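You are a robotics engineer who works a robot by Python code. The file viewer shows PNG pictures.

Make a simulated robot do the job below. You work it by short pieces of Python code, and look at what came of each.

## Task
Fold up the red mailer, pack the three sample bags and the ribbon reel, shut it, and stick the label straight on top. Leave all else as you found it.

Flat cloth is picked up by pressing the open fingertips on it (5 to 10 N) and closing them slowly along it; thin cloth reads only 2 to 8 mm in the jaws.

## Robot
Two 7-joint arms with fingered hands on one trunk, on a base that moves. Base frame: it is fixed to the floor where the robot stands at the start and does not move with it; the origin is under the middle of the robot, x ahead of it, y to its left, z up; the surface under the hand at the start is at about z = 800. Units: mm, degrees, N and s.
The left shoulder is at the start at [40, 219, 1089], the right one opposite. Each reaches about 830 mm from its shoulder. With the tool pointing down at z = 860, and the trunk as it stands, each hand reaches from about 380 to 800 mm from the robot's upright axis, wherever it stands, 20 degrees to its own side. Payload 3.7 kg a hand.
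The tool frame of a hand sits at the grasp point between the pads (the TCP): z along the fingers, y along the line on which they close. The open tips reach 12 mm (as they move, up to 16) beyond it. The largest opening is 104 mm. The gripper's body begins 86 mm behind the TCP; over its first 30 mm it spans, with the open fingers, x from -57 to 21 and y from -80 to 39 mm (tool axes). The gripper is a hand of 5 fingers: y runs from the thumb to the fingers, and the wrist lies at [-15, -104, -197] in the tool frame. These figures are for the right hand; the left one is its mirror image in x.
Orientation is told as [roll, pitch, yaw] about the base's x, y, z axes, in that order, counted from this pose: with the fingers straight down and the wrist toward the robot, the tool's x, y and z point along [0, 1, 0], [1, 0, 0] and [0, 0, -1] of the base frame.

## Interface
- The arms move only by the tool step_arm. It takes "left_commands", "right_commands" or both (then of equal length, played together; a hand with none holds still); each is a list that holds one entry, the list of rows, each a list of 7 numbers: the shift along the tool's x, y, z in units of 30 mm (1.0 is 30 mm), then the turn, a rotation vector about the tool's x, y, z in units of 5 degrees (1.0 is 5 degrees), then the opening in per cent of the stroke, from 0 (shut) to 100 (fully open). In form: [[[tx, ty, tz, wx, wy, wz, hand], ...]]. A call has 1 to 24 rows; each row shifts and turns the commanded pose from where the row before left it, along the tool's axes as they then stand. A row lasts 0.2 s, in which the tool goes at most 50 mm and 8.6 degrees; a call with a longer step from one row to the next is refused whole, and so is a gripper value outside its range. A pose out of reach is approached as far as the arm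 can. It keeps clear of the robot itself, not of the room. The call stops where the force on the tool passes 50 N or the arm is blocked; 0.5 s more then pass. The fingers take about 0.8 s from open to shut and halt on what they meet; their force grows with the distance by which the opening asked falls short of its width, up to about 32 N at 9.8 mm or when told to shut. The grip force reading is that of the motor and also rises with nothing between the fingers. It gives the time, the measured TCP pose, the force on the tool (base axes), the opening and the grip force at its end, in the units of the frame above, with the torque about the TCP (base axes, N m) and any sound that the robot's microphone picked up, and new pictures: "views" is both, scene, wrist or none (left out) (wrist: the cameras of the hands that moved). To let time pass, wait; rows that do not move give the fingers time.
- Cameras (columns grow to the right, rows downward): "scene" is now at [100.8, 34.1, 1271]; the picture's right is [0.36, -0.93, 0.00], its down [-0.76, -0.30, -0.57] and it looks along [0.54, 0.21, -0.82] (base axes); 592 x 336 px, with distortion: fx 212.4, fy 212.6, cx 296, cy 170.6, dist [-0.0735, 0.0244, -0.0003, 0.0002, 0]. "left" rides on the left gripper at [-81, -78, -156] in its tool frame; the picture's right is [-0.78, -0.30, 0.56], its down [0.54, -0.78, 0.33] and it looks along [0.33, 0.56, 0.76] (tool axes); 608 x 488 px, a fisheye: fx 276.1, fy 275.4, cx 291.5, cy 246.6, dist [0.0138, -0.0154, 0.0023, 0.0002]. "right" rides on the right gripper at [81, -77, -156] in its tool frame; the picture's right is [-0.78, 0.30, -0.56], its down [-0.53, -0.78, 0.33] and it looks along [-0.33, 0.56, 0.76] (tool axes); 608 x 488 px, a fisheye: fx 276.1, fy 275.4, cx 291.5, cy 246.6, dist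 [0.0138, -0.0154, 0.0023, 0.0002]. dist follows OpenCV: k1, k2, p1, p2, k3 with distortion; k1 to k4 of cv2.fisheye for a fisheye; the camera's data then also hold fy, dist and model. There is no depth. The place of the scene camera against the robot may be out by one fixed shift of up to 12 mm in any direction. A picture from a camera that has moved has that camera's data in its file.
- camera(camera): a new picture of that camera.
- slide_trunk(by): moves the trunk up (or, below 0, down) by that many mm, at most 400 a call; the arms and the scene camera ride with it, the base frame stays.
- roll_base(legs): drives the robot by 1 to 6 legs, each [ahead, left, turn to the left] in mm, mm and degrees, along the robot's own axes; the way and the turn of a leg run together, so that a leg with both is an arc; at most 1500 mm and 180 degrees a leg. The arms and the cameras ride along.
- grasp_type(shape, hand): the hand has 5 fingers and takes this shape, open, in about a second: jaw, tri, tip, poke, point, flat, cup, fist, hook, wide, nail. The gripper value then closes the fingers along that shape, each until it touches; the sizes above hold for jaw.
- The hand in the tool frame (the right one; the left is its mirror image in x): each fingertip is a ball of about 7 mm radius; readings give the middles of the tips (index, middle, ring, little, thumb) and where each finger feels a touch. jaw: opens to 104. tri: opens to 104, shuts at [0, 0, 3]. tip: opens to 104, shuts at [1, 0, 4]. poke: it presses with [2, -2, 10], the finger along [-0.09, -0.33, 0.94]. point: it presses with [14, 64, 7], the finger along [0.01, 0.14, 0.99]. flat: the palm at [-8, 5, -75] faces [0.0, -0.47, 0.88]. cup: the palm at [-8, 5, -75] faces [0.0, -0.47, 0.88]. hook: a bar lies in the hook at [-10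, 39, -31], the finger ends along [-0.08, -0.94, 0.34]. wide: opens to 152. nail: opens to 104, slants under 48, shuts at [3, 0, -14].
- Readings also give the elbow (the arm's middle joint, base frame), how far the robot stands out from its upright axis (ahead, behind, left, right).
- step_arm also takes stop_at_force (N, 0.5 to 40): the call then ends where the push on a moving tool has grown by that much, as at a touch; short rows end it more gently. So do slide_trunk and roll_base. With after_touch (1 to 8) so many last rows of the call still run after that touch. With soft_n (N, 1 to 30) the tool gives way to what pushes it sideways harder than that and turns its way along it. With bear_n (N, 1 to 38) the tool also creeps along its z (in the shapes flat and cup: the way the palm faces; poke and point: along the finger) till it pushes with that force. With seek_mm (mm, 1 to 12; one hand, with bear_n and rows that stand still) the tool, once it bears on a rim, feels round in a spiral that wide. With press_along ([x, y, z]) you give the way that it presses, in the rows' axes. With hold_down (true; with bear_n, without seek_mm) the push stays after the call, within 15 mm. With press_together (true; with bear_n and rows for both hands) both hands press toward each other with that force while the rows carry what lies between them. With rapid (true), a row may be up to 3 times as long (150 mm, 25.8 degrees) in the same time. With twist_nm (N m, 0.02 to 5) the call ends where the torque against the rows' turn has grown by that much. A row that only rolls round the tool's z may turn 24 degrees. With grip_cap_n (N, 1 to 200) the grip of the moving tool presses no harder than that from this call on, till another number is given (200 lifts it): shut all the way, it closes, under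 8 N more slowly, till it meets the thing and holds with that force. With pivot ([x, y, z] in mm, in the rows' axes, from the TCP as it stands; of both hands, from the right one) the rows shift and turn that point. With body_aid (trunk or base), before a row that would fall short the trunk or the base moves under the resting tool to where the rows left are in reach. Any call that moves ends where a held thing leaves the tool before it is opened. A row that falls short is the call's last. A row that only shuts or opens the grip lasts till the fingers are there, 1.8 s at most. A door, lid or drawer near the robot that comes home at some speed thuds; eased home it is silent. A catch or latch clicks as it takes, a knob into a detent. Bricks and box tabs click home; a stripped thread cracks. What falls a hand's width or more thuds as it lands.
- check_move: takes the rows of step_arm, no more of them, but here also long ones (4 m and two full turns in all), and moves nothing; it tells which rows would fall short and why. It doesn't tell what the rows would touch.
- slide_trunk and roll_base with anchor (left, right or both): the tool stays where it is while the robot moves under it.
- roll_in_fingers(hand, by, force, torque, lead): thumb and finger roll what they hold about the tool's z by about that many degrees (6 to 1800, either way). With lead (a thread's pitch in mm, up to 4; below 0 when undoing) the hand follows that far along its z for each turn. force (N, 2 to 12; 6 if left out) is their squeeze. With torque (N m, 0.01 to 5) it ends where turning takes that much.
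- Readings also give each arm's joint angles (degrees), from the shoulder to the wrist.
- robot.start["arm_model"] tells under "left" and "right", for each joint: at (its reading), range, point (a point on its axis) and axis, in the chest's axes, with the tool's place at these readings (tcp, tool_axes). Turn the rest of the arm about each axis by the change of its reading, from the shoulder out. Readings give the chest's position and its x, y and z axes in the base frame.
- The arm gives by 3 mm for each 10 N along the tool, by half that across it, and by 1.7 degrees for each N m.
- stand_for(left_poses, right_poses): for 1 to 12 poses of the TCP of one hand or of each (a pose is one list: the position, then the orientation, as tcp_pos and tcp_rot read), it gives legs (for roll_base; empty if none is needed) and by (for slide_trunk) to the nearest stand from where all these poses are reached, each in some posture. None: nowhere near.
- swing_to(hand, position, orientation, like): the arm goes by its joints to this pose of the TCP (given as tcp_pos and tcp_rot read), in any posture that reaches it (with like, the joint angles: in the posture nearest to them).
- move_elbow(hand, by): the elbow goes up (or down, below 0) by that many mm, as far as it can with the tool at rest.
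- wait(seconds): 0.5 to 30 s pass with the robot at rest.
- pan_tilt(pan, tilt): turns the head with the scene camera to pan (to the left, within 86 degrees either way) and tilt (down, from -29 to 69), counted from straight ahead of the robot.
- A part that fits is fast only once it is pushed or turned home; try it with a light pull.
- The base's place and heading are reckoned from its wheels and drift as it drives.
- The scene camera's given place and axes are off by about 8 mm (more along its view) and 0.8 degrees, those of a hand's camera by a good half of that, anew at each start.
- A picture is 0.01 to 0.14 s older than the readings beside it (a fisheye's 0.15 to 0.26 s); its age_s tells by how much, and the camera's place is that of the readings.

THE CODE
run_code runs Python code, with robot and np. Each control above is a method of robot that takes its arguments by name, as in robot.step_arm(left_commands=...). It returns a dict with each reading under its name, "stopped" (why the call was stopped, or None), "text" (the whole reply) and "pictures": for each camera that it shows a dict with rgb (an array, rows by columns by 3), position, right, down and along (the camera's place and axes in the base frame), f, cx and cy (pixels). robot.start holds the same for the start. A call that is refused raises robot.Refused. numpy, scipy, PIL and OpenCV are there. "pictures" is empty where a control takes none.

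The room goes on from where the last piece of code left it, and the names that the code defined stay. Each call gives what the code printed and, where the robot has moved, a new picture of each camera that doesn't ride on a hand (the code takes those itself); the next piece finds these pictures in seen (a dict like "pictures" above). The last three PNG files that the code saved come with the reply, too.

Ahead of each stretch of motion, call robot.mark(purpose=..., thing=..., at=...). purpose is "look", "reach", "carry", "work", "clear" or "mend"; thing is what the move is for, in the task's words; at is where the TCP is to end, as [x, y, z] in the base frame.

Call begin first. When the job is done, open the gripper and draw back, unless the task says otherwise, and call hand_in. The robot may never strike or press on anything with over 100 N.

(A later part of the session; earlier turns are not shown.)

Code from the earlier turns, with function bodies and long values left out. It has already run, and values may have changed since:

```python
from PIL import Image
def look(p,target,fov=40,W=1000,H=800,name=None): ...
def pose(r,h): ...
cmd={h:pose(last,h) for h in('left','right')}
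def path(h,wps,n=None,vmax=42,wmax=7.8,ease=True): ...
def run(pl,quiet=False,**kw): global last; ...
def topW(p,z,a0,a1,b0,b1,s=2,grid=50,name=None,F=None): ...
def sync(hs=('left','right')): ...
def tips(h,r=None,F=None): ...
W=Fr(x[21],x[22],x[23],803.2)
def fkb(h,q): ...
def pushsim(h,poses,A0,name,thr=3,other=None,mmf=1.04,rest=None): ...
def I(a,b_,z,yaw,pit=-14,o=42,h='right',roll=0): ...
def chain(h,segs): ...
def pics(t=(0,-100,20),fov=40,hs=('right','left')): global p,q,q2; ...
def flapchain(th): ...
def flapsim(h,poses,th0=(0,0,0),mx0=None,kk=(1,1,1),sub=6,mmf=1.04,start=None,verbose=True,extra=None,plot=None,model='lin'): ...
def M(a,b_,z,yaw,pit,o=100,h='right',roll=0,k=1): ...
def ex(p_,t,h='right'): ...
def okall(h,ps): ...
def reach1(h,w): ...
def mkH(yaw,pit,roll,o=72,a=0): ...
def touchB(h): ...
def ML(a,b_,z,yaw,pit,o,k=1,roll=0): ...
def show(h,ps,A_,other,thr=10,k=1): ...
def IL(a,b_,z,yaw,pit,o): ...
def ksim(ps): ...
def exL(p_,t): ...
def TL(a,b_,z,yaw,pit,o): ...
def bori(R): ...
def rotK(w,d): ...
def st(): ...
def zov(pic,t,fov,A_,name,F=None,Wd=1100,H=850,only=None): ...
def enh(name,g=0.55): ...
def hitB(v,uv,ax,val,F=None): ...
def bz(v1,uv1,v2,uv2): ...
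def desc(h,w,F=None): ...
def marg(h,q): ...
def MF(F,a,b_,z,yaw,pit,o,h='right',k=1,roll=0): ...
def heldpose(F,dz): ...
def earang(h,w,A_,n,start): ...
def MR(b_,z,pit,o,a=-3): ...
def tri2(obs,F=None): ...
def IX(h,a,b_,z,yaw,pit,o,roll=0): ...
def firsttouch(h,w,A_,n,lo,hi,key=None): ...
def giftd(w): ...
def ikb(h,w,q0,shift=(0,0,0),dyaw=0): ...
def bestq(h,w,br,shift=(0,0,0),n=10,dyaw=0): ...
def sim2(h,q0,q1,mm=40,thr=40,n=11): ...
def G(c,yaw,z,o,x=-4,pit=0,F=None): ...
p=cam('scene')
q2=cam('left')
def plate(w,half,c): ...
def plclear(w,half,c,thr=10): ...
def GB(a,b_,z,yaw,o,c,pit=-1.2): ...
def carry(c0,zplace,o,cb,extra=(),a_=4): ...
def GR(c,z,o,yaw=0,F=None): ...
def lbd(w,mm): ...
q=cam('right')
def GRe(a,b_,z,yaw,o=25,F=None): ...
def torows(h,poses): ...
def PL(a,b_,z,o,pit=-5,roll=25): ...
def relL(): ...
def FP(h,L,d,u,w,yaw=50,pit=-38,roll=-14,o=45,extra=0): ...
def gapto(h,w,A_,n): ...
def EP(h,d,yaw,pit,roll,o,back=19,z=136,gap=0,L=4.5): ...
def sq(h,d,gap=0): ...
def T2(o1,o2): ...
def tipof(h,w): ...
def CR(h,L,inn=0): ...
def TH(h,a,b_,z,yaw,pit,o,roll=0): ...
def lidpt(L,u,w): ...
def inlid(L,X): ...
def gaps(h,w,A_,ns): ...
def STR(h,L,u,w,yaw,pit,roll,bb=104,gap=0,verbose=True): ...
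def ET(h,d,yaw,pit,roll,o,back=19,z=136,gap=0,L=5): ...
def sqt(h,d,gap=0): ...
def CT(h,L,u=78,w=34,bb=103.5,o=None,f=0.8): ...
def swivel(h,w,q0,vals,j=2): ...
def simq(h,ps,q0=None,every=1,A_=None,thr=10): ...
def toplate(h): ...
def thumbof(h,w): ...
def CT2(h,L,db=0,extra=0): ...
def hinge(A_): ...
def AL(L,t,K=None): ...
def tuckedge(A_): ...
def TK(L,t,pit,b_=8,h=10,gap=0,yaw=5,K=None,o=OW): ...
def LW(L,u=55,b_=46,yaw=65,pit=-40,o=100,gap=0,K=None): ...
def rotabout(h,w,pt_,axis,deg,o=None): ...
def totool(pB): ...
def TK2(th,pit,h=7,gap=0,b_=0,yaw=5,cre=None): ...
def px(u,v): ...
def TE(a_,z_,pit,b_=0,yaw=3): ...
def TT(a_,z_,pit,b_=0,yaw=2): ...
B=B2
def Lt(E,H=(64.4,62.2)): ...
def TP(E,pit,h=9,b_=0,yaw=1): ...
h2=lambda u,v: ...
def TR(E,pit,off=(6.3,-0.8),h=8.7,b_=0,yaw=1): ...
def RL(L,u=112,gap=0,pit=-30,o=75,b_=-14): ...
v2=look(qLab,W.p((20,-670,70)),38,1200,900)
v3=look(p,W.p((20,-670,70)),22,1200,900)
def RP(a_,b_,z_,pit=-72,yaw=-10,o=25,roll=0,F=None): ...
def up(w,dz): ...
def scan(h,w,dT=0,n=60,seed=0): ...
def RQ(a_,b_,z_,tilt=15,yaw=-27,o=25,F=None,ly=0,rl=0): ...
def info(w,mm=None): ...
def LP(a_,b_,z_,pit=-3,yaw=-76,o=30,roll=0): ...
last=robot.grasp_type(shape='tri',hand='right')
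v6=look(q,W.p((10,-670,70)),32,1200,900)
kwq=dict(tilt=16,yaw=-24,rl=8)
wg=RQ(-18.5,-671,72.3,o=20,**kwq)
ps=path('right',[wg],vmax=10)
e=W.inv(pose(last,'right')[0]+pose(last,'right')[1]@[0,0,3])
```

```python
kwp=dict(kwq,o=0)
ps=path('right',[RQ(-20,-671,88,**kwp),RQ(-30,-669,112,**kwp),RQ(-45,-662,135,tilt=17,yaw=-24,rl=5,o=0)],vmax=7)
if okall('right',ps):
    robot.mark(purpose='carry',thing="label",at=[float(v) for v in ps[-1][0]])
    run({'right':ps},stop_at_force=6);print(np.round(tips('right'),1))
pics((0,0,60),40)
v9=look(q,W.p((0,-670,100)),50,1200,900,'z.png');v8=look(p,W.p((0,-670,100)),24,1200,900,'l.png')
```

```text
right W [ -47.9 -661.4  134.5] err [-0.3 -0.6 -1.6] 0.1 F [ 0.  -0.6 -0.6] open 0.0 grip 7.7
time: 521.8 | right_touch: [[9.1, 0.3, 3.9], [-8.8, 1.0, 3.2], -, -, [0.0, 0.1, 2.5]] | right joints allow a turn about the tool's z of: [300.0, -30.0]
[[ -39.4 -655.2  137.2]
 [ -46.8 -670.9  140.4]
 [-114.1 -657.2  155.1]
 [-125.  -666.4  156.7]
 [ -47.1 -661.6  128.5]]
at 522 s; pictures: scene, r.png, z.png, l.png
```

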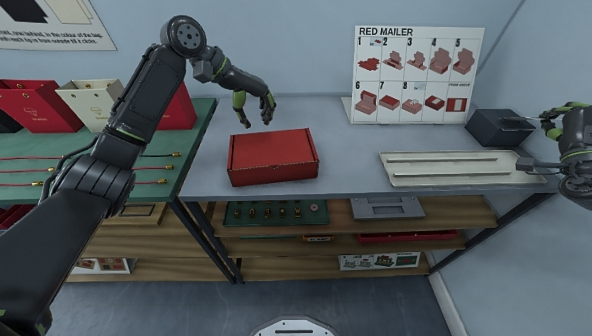

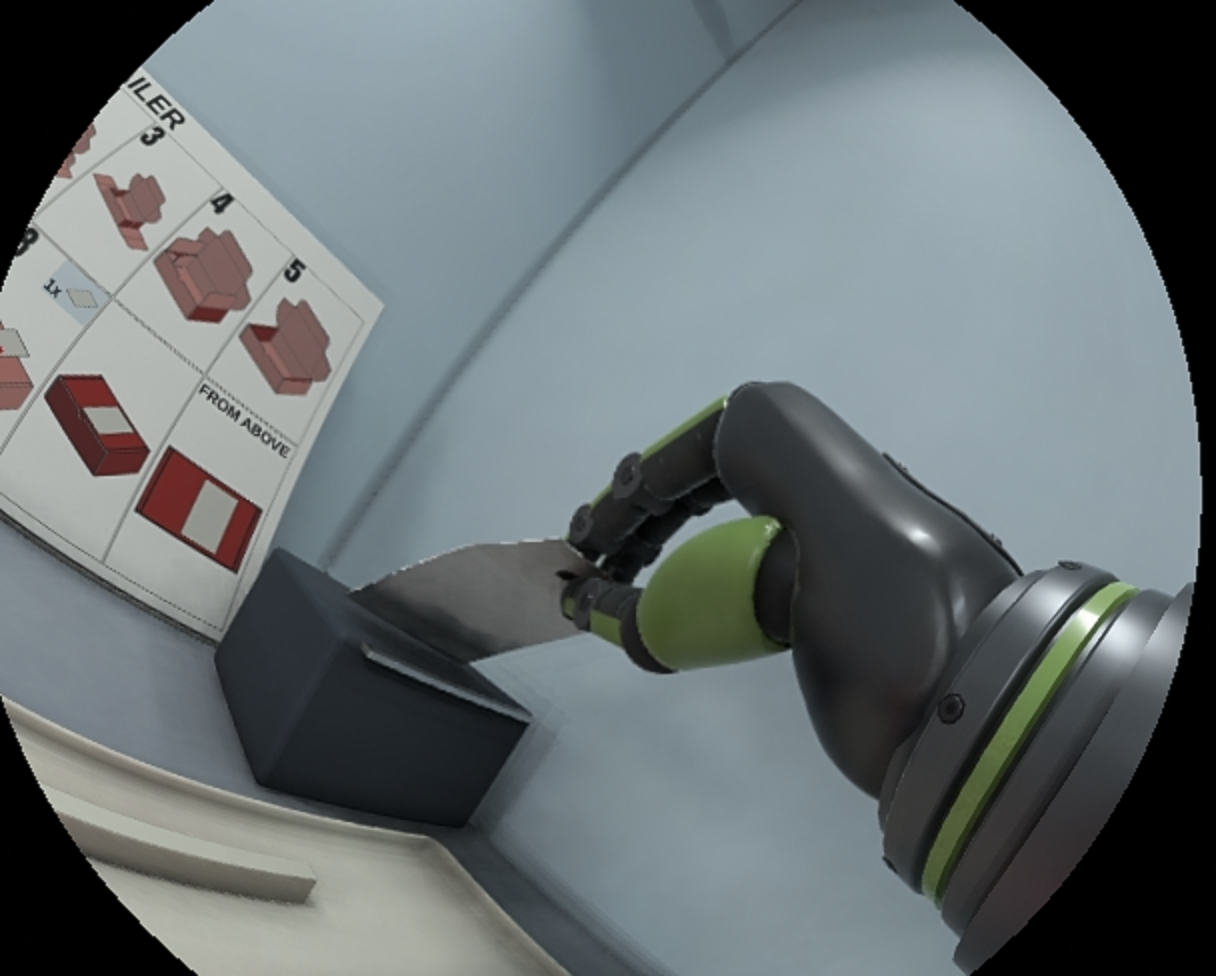

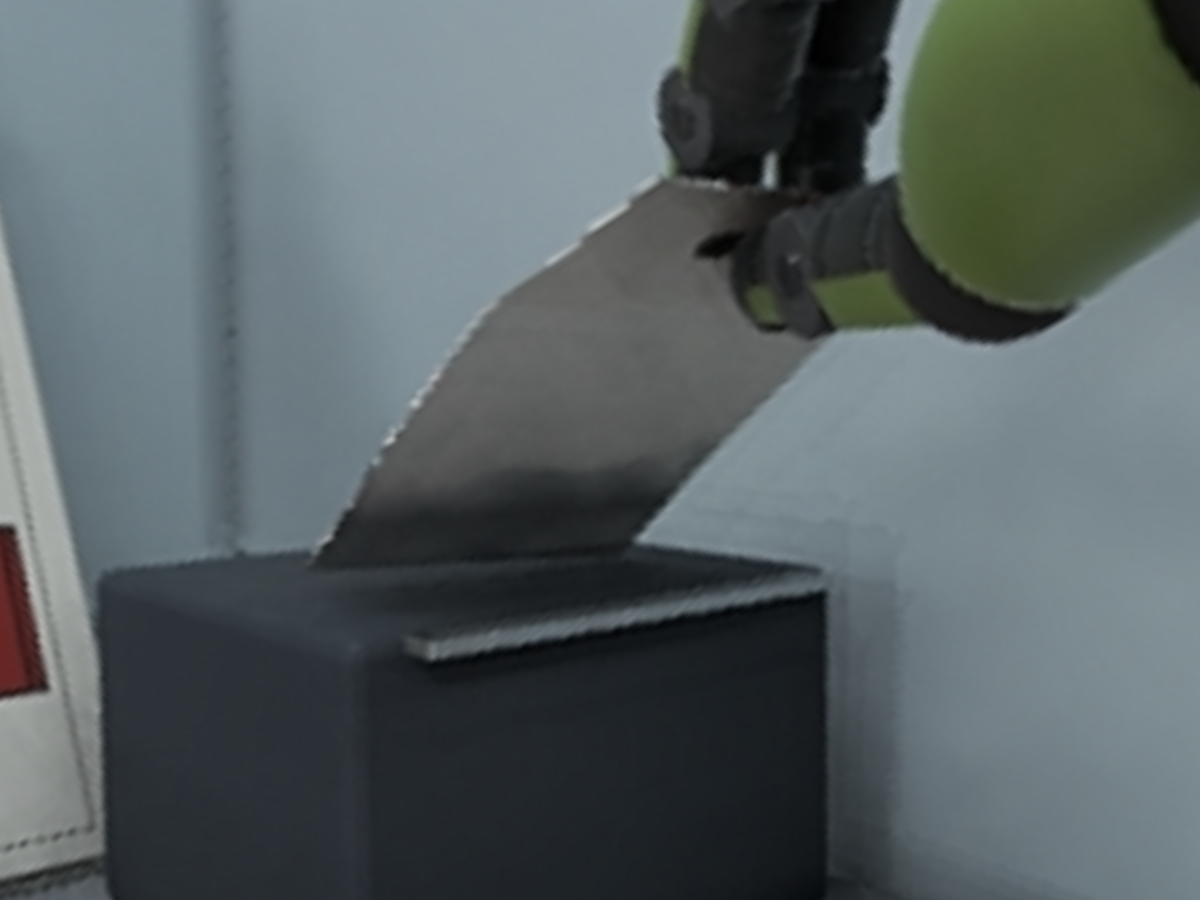

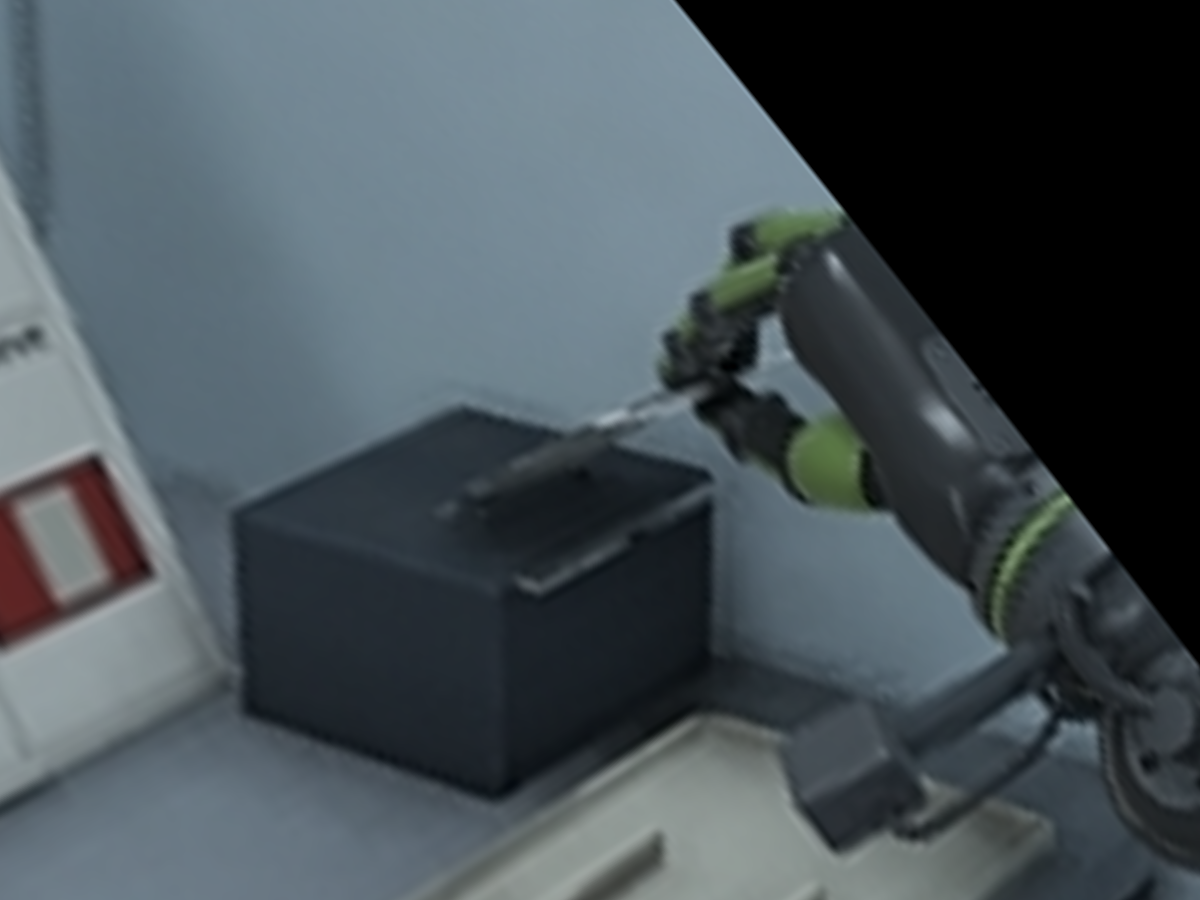

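```python
ps=path('right',[RQ(-80,-635,165,12,-24,0,rl=2),RQ(-125,-380,170,8,-24,0),RQ(-72,-75,160,6,-24,0,F=B)],vmax=34)
simq('right',ps,every=4);print(info(ps[-1],2))
if okall('right',ps):
    robot.mark(purpose='carry',thing="label",at=[float(v) for v in ps[-1][0]])
    run({'right':ps});st()
    pics((-10,-50,100),36)
```

```text
idx [ -68. -690.  150.] mid [ -77. -705.  151.] thb [ -77. -693.  137.] ori [ -7. -70. -24.] o 0 | [ 49.  88. -70.  85. -62. -43. 150.] | 
  idx [-107. -606.  174.] mid [-116. -621.  175.] thb [-115. -610.  160.] ori [-12. -75. -19.] o 0 | [ 47.  96. -74. 107. -57. -60. 141.] | 
  idx [-111. -484.  176.] mid [-120. -499.  177.] thb [-118. -488.  162.] ori [-14. -77. -16.] o 0 | [ 46.  90. -75. 127. -52. -76. 120.] | 
  idx [-105. -366.  176.] mid [-113. -381.  177.] thb [-111. -370.  162.] ori [-16. -78. -14.] o 0 | [ 46.  72. -76. 136. -55. -90.  97.] | 
  idx [ -95. -253.  174.] mid [-103. -268.  175.] thb [-102. -257.  160.] ori [-15. -79. -12.] o 0 | [ 48.  49. -79. 136. -62. -98.  78.] | 
  idx [ -81. -139.  170.] mid [ -88. -155.  171.] thb [ -87. -144.  156.] ori [-15. -80. -11.] o 0 | [  49.   26.  -83.  127.  -68. -103.   67.] | 
  idx [-68. -70. 166.] mid [-74. -86. 167.] thb [-73. -75. 152.] ori [-14. -80. -10.] o 0 | [  50.   14.  -85.  117.  -70. -103.   66.] | 
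wrist [-333.    6.   91.] cam [-261.   85.  107.] disp lit 559 wall 667 tray lit 240 table cam 124
right W [-127.   -42.2  159.2] err [-1.2 -2.1 -1.3] 0.1 F [-0.3 -0.3 -0.2] open 0.0 grip 7.6
time: 527.8 | right_touch: [[7.4, -0.5, 2.6], [-9.7, 1.4, 2.8], -, -, [0.8, 0.1, 2.9]] | right joints allow a turn about the tool's z of: [60.0, -260.0]
left [[39.6, 9.7, 112.6], [54.8, 12.6, 112.2], [71.3, 16.6, 116.5], [86.3, 18.3, 128.1], [34.1, 54.9, 113.2]] [] F [-0.3 -0.   0.2] T [0.   0.02 0.02]
right [[-68.9, -69.9, 163.1], [-76.1, -84.7, 166.0], [-145.1, -71.4, 166.4], [-156.1, -80.7, 166.7], [-74.3, -76.4, 153.5]] [[-70.9, -70.1, 158.0], [-77.3, -85.8, 160.5], None, None, [-73.2, -76.2, 158.8]] F [-0.4 -0.2 -0.2] T [-0.03  0.02  0.01]
at 528 s; pictures: scene, z.png, r.png, l.png
```

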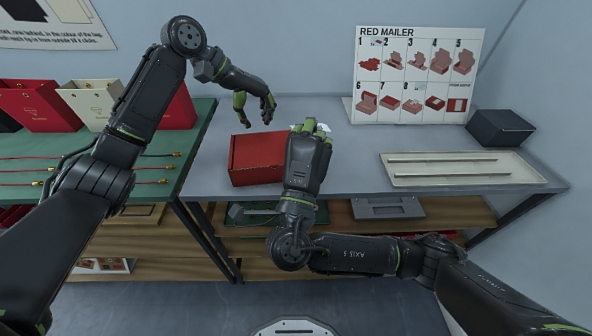

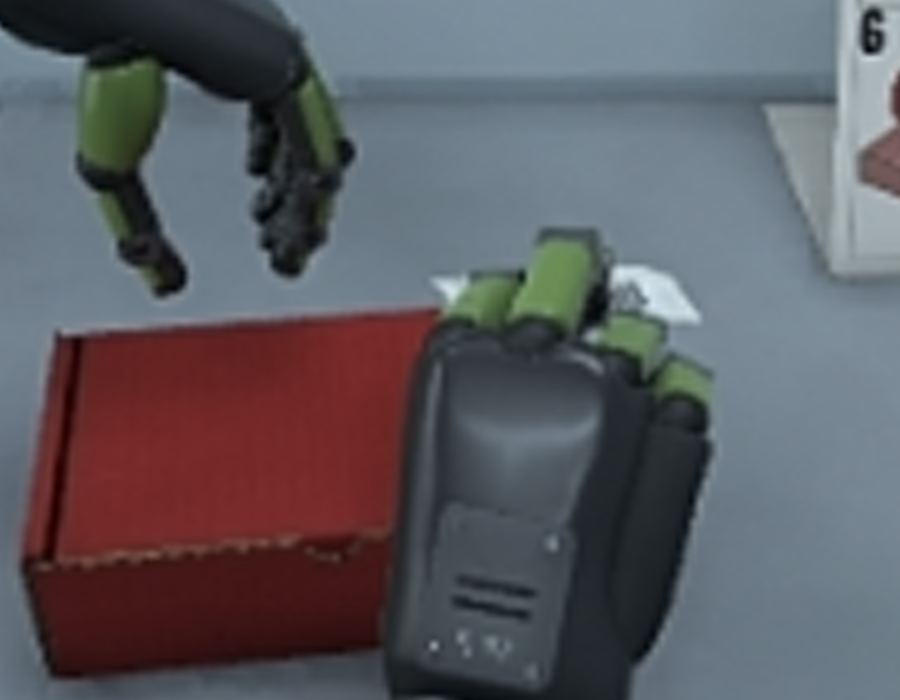

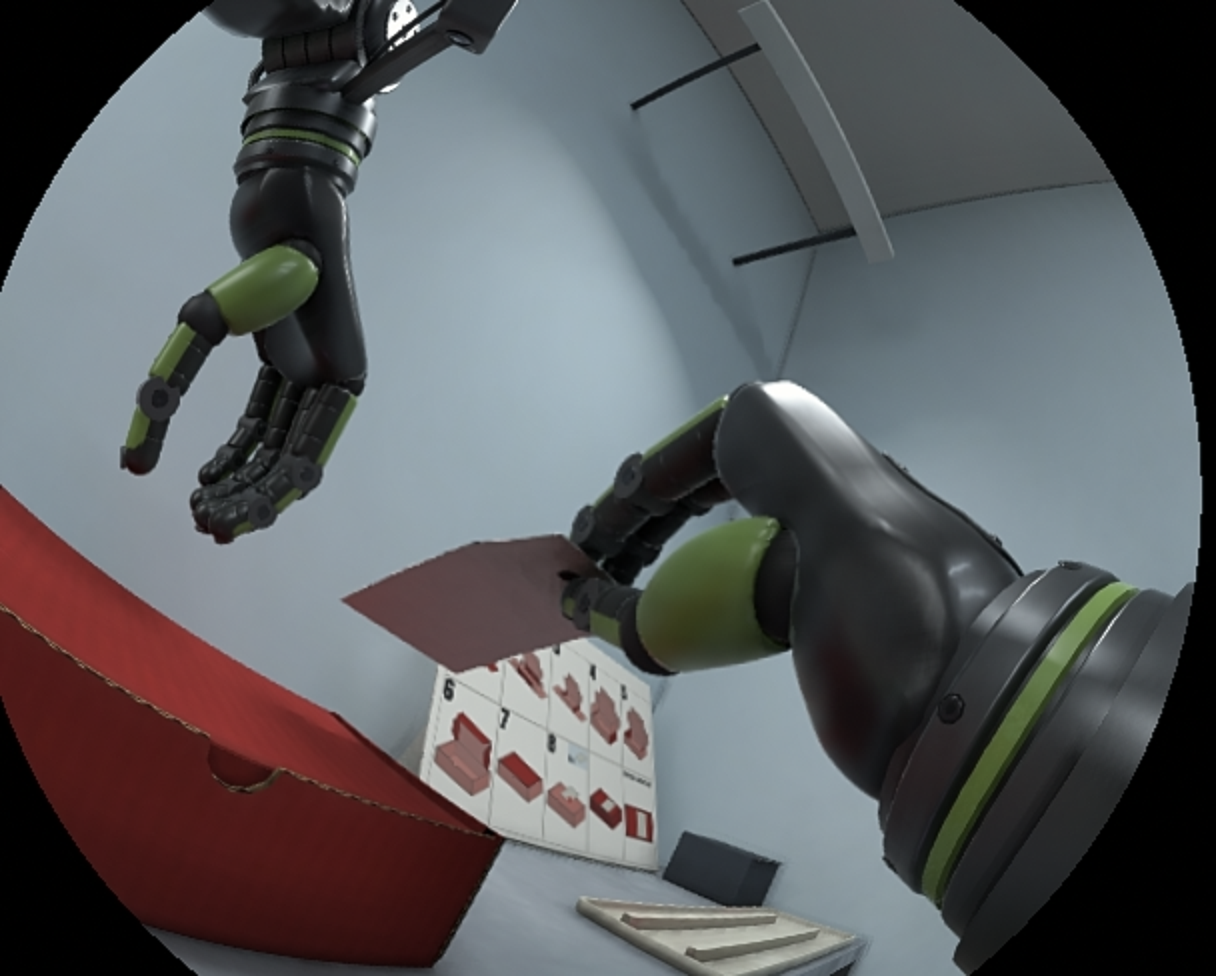

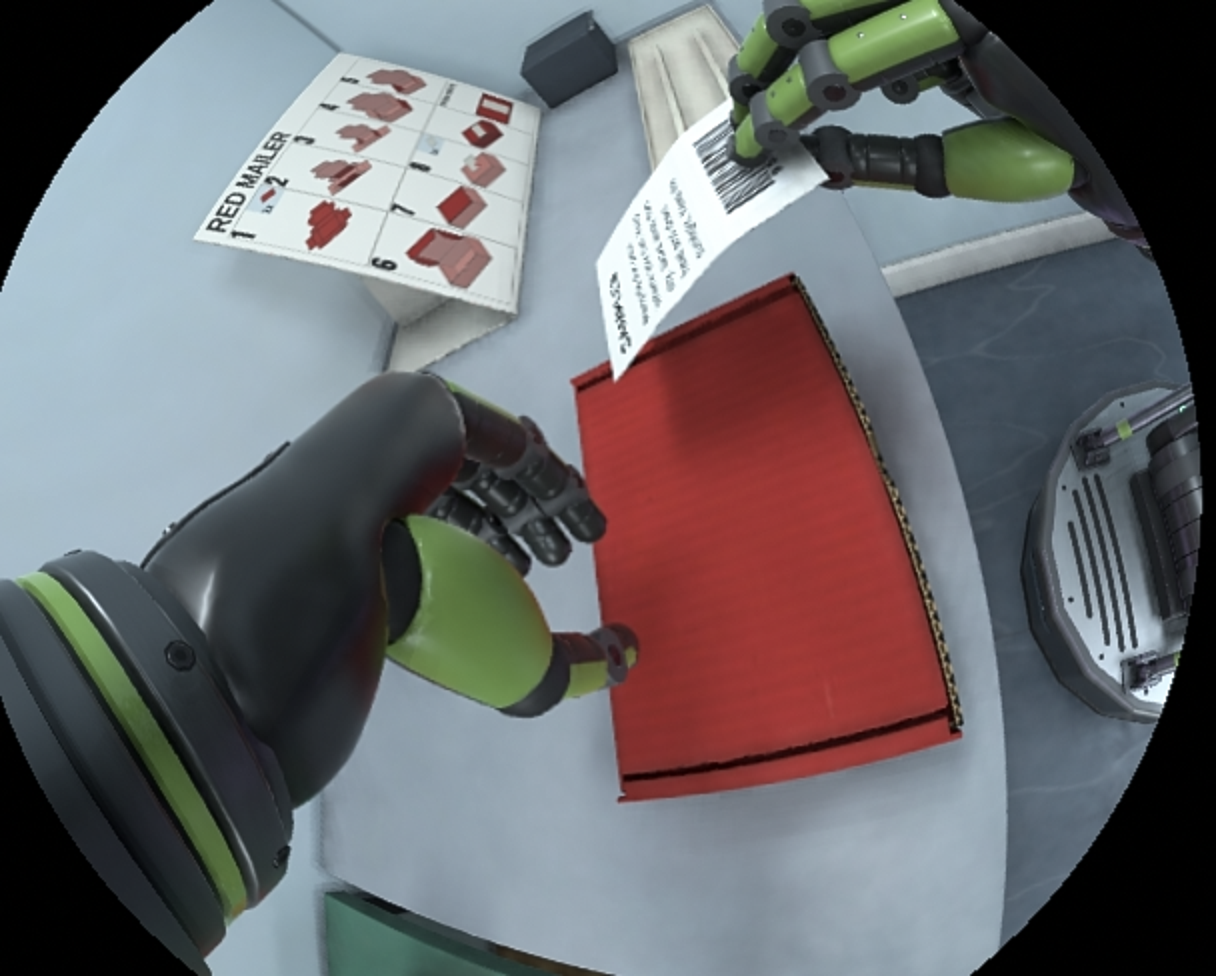

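```python
for n,a_,b_ in[('farL',(341,600),(617,380)),('farR',(458,672),(596,263)),('nearL',(562,535),(828,178)),('kinkL',(475,543),(735,240)),('boxFR',(504,840),(794,275)),('boxBR',(332,712),(571,382)),('notchL',(208,738),(897,497))]: print(n,T2(a_,b_))
for uv in[(794,275),(571,382),(618,800),(962,737)]: print(hitB(q2,h2(*uv),2,63))
def crop(pic,x0,y0,x1,y1,s,name): Image.fromarray(pic['rgb']).crop((x0,y0,x1,y1)).resize(((x1-x0)*s,(y1-y0)*s),Image.BICUBIC).save(name)
crop(q,150,250,350,370,6,'c1.png');crop(q2,270,30,450,210,6,'c2.png')
topW(q2,63,-90,90,-130,130,4,20,'c3.png',B);None
```

```text
farL (array([ 14. , -45.6, 113.3]), array([0.2, 0.2]))
farR (array([  13.3, -121. ,  114.2]), array([0.6, 0.6]))
nearL (array([-87. , -43.4, 158.5]), array([0.1, 0.1]))
kinkL (array([-51.9, -43.4, 150.9]), array([0.7, 0.7]))
boxFR (array([ -68. , -108.9,   60. ]), array([0.4, 0.4]))
boxBR (array([  66.5, -104.4,   61.8]), array([1.9, 1.9]))
notchL (array([-70.7,  14.7,  59.5]), array([2.9, 2.9]))
[ -67.7 -105.5   63. ]
[  65.6 -105.6   63. ]
[ 64.9 108.9  63. ]
[-69.4 109.2  63. ]
at 528 s; pictures: c1.png, c2.png, c3.png
```

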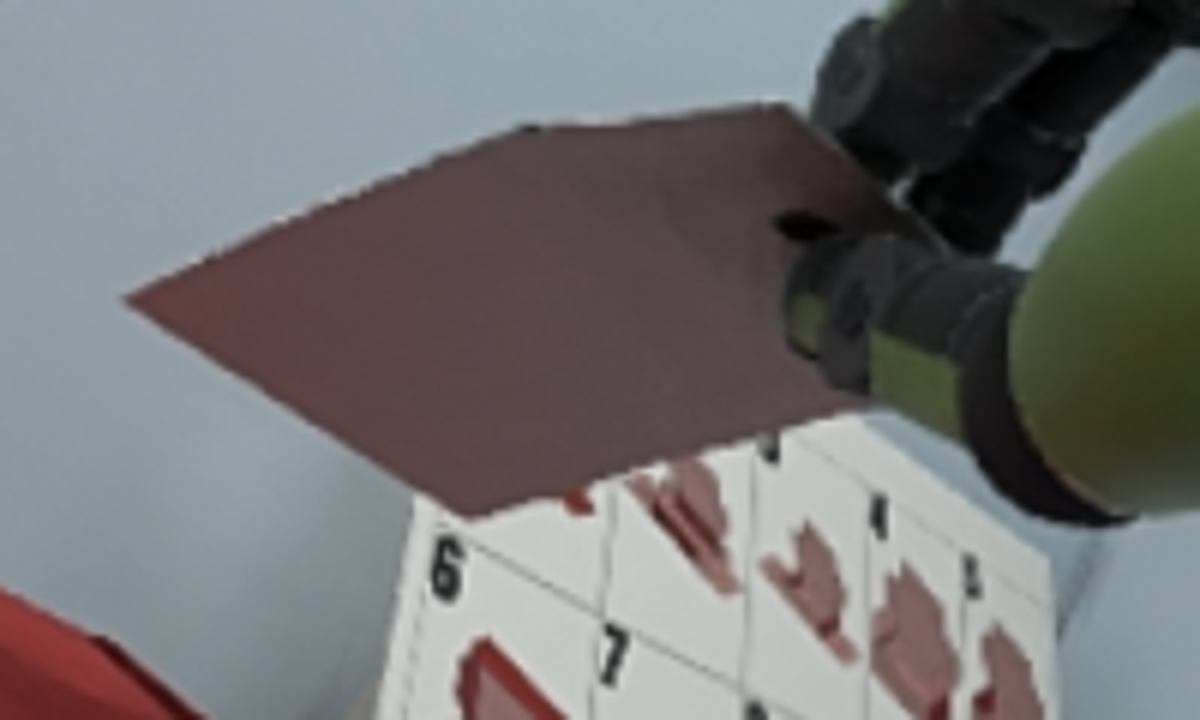

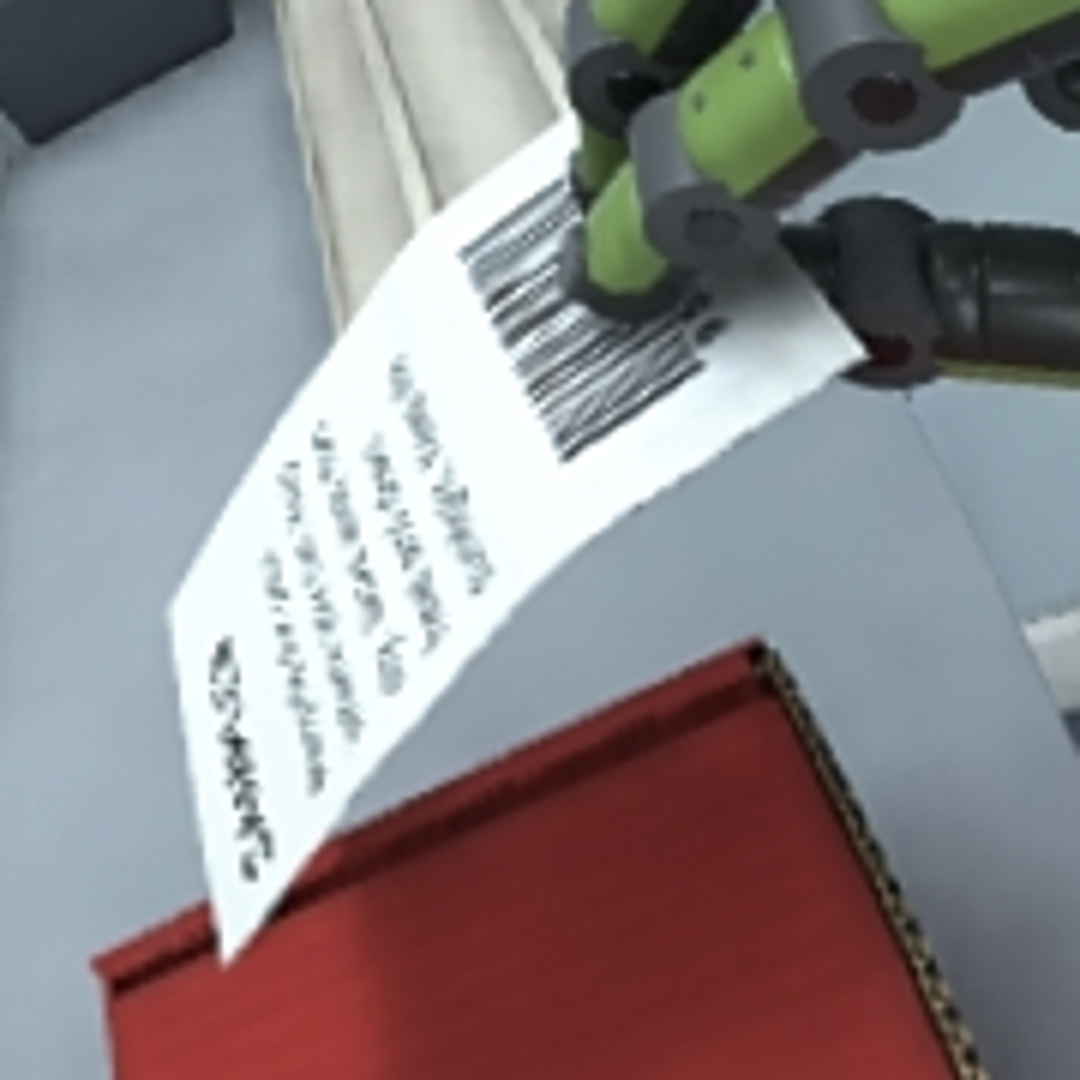

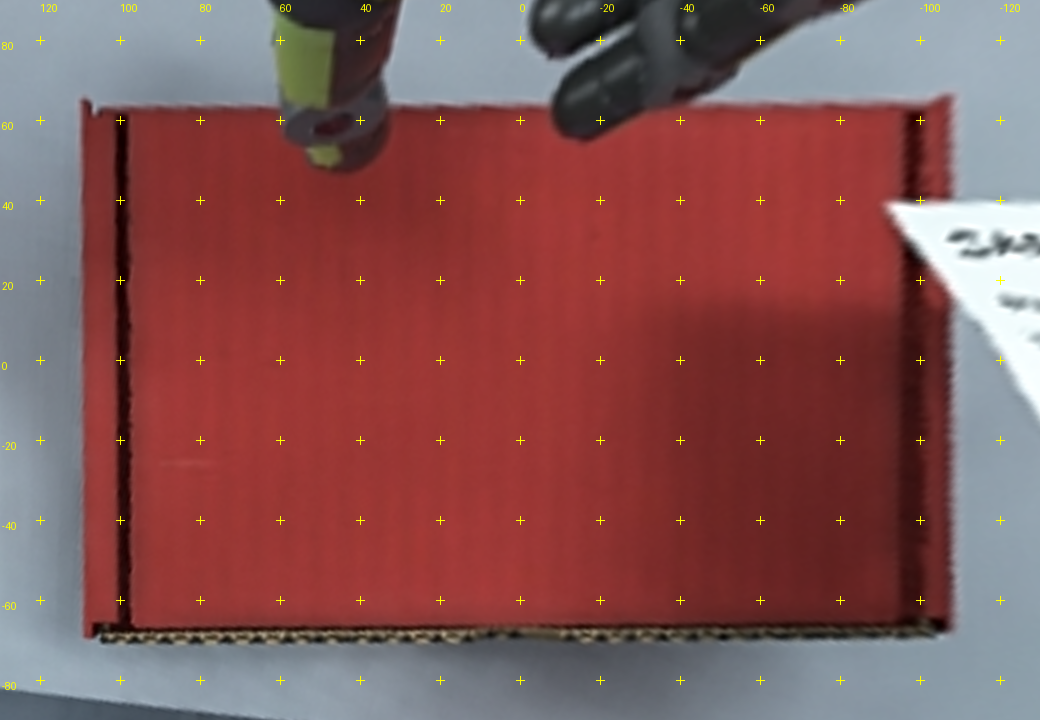

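```python
ps=path('right',[RQ(-46,-27,129,6,-24,0,F=B,ly=.8),RQ(-31,-13,114,6,-24,0,F=B,ly=1.1)],vmax=14)
wfin=RQ(-40,-13,87,15,-24,0,F=B,ly=1.1)
simq('right',ps+[wfin],every=4)
if okall('right',ps+[wfin]):
    robot.mark(purpose='carry',thing="label",at=[float(v) for v in wfin[0]])
    run({'right':ps});st()
    pics((-10,-20,80),36)
    topW(q2,63,-90,90,-130,130,4,20,'z.png',B)
```

```text
idx [-66. -66. 164.] mid [-73. -81. 165.] thb [-72. -70. 150.] ori [-14. -80. -10.] o 0 | [ 42.  12. -78. 116. -75. -96.  63.] | 
  idx [-48. -31. 143.] mid [-54. -46. 143.] thb [-54. -35. 128.] ori [-14. -80.  -9.] o 0 | [ 42.   7. -79. 107. -76. -95.  68.] | 
  idx [-27.  -8. 120.] mid [-33. -24. 121.] thb [-32. -13. 106.] ori [-14. -80.  -9.] o 0 | [ 42.   3. -80.  97. -76. -94.  74.] | 
  idx [-35.  -8.  93.] mid [-41. -24.  94.] thb [-43. -13.  79.] ori [-19. -71.  -4.] o 0 | [ 40.   3. -79. 101. -70. -94.  68.] | 
right W [-93.4  25.7 112.3] err [-1.3 -0.5 -2.2] 0.2 F [-0.3  0.  -0.5] open 0.0 grip 8.4
time: 529.9 | right_touch: [[8.2, 0.9, 3.3], [-8.7, 1.1, 3.0], -, -, [0.2, 1.1, 3.5]] | right joints allow a turn about the tool's z of: [40.0, -240.0]
left [[39.8, 10.0, 112.6], [55.0, 12.9, 112.2], [71.5, 17.0, 116.5], [86.5, 18.7, 128.1], [34.3, 55.2, 113.2]] [] F [-0.2 -0.6  0.6] T [-0.02  0.01 -0.02]
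right [[-27.2, -5.8, 117.8], [-34.7, -22.2, 118.1], [-104.1, -9.2, 119.6], [-114.8, -18.8, 119.9], [-33.1, -12.8, 106.6]] [[-28.7, -5.9, 112.3], [-35.5, -21.4, 113.2], None, None, [-31.6, -13.4, 112.8]] F [-0.3  0.1 -0.5] T [0. 0. 0.]
at 530 s; pictures: scene, r.png, l.png, z.png
```

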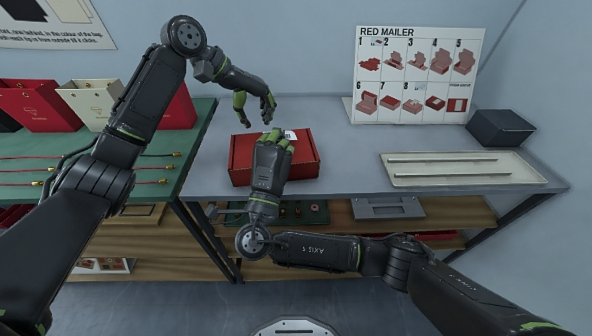

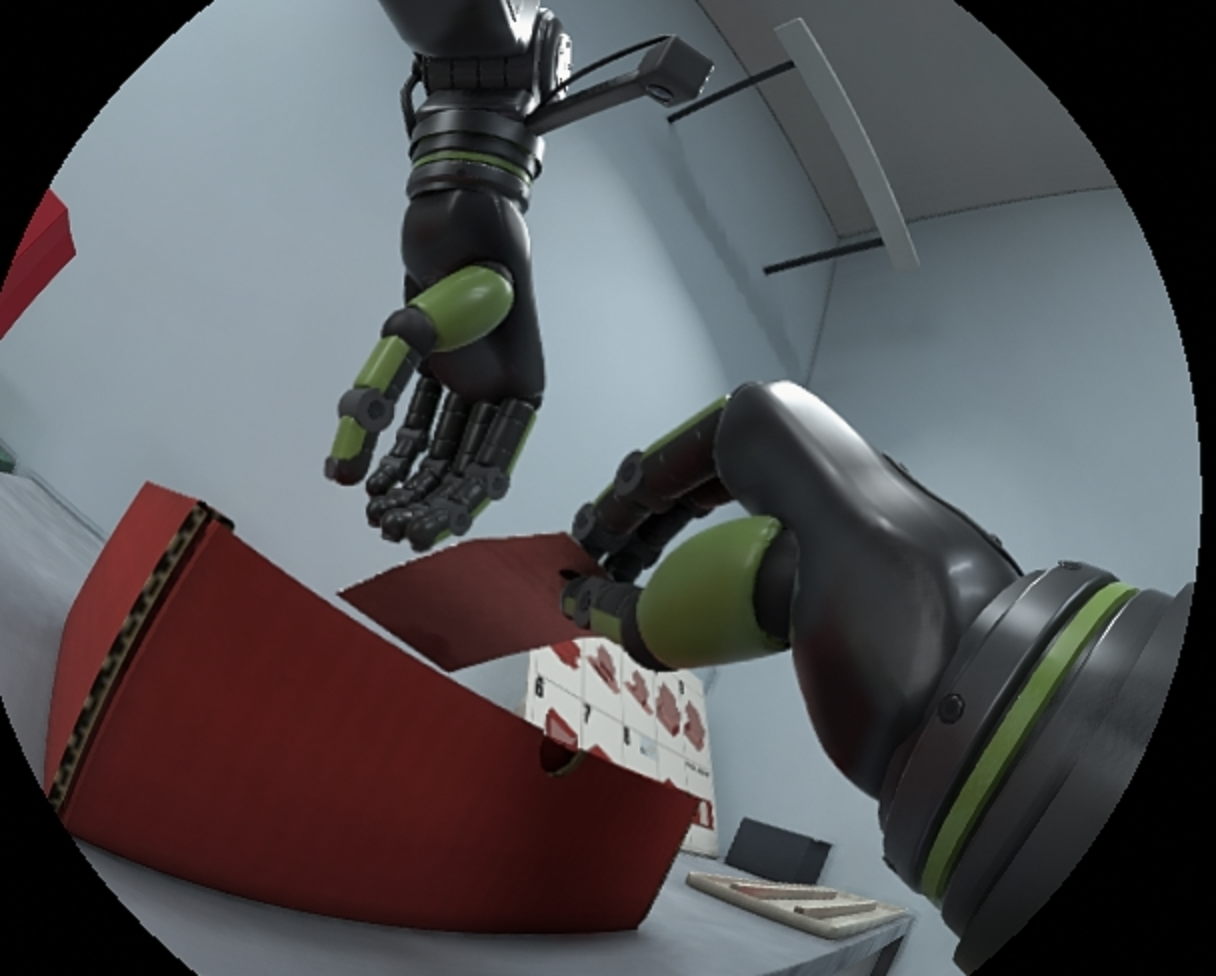

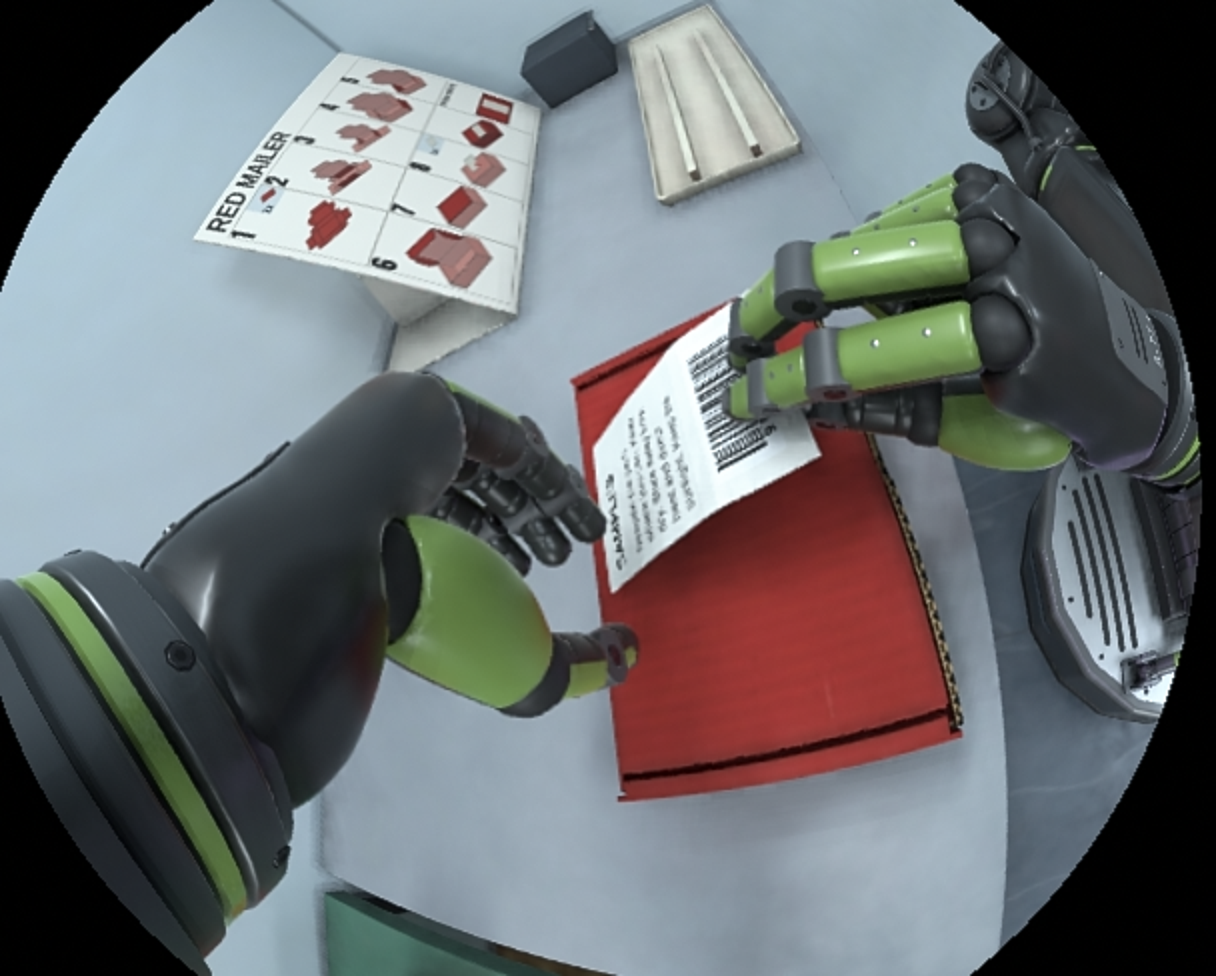

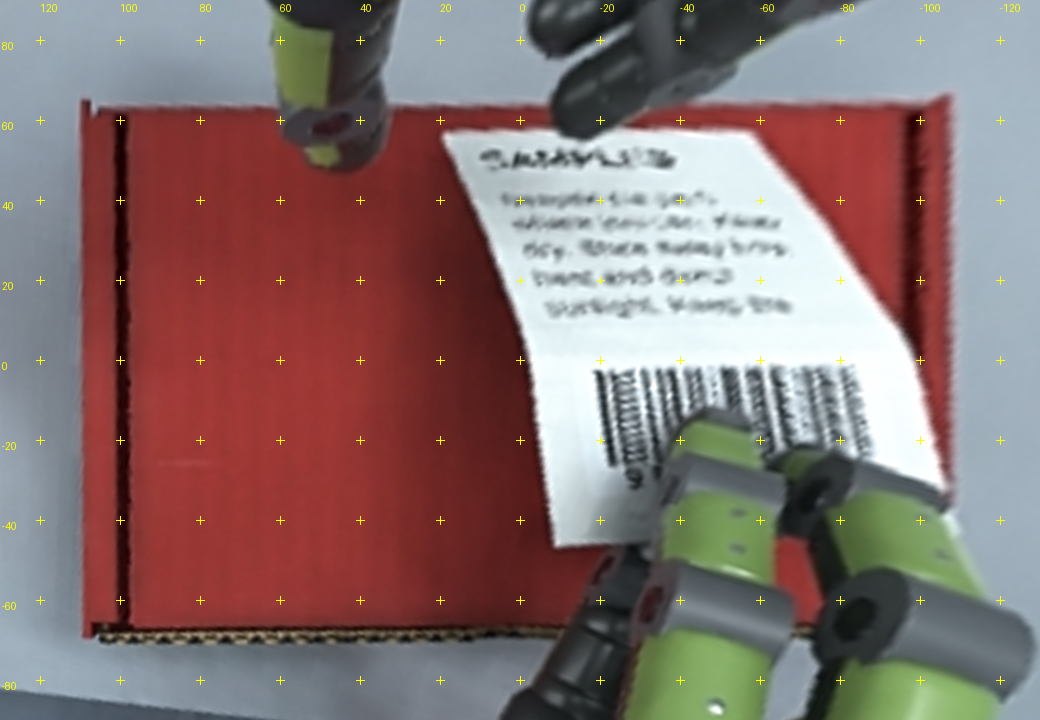

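```python
for n,a_,b_ in[('farL',(336,594),(612,592)),('farR',(447,671),(593,447)),('nearL',(566,533),(821,457)),('kinkL',(478,538),(718,511)),('boxFR',(701,799),(794,275)),('boxFL',(201,501),(962,737)),('boxBL',(148,481),(618,800))]: print(n,T2(a_,b_))
```

```text
farL (array([53.6, 22.4, 68.8]), array([1.2, 1.2]))
farR (array([ 55.9, -52.6,  66.8]), array([2.3, 2.3]))
nearL (array([-48.1,  18.8, 113.8]), array([1.5, 1.5]))
kinkL (array([-11. ,  20.1, 106.9]), array([0.7, 0.7]))
boxFR (array([ -66.2, -106.3,   60.4]), array([1.7, 1.7]))
boxFL (array([-69.4, 110.6,  59.8]), array([0.7, 0.7]))
boxBL (array([ 66.9, 110.5,  59.9]), array([1., 1.]))
at 530 s; pictures: none, as the robot has not moved
```

```python
ps=path('right',[RQ(-31,-13.5,107,6,-24,0,F=B,ly=.2),RQ(-36,-13.5,97,10,-24,0,F=B,ly=.2),RQ(-39.5,-13.5,88,14,-24,0,F=B,ly=.2)],vmax=5,wmax=2)
robot.mark(purpose='carry',thing="label",at=[float(v) for v in ps[-1][0]])
run({'right':ps},stop_at_force=3);st()
pics((-10,-20,80),36)
topW(q2,62.5,-90,90,-130,130,4,20,'z.png',B);None
```

```text
right W [-101.4   24.6   90. ] err [-1.  -0.1  1.1] 0.4 F [-0.1 -0.1 -1. ] open 0.0 grip 8.2
time: 532.0 | right_touch: [[9.2, 1.4, 2.6], [-8.6, 0.7, 2.5], -, -, [1.0, 0.1, 2.6]] | right joints allow a turn about the tool's z of: [40.0, -240.0]
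left [[39.7, 10.1, 112.6], [54.9, 13.0, 112.2], [71.4, 17.0, 116.5], [86.4, 18.7, 128.1], [34.2, 55.3, 113.2]] [] F [-1.1  0.3  0.1] T [-0.01 -0.02  0.01]
right [[-34.5, -6.0, 93.2], [-42.2, -22.4, 95.8], [-110.6, -8.3, 106.2], [-121.4, -17.7, 108.0], [-43.1, -13.1, 83.9]] [[-36.9, -5.0, 89.7], [-44.1, -21.2, 90.8], None, None, [-40.5, -12.4, 89.3]] F [-0.1 -0.1 -1. ] T [ 0.01 -0.01  0.02]
at 532 s; pictures: scene, r.png, l.png, z.png
```

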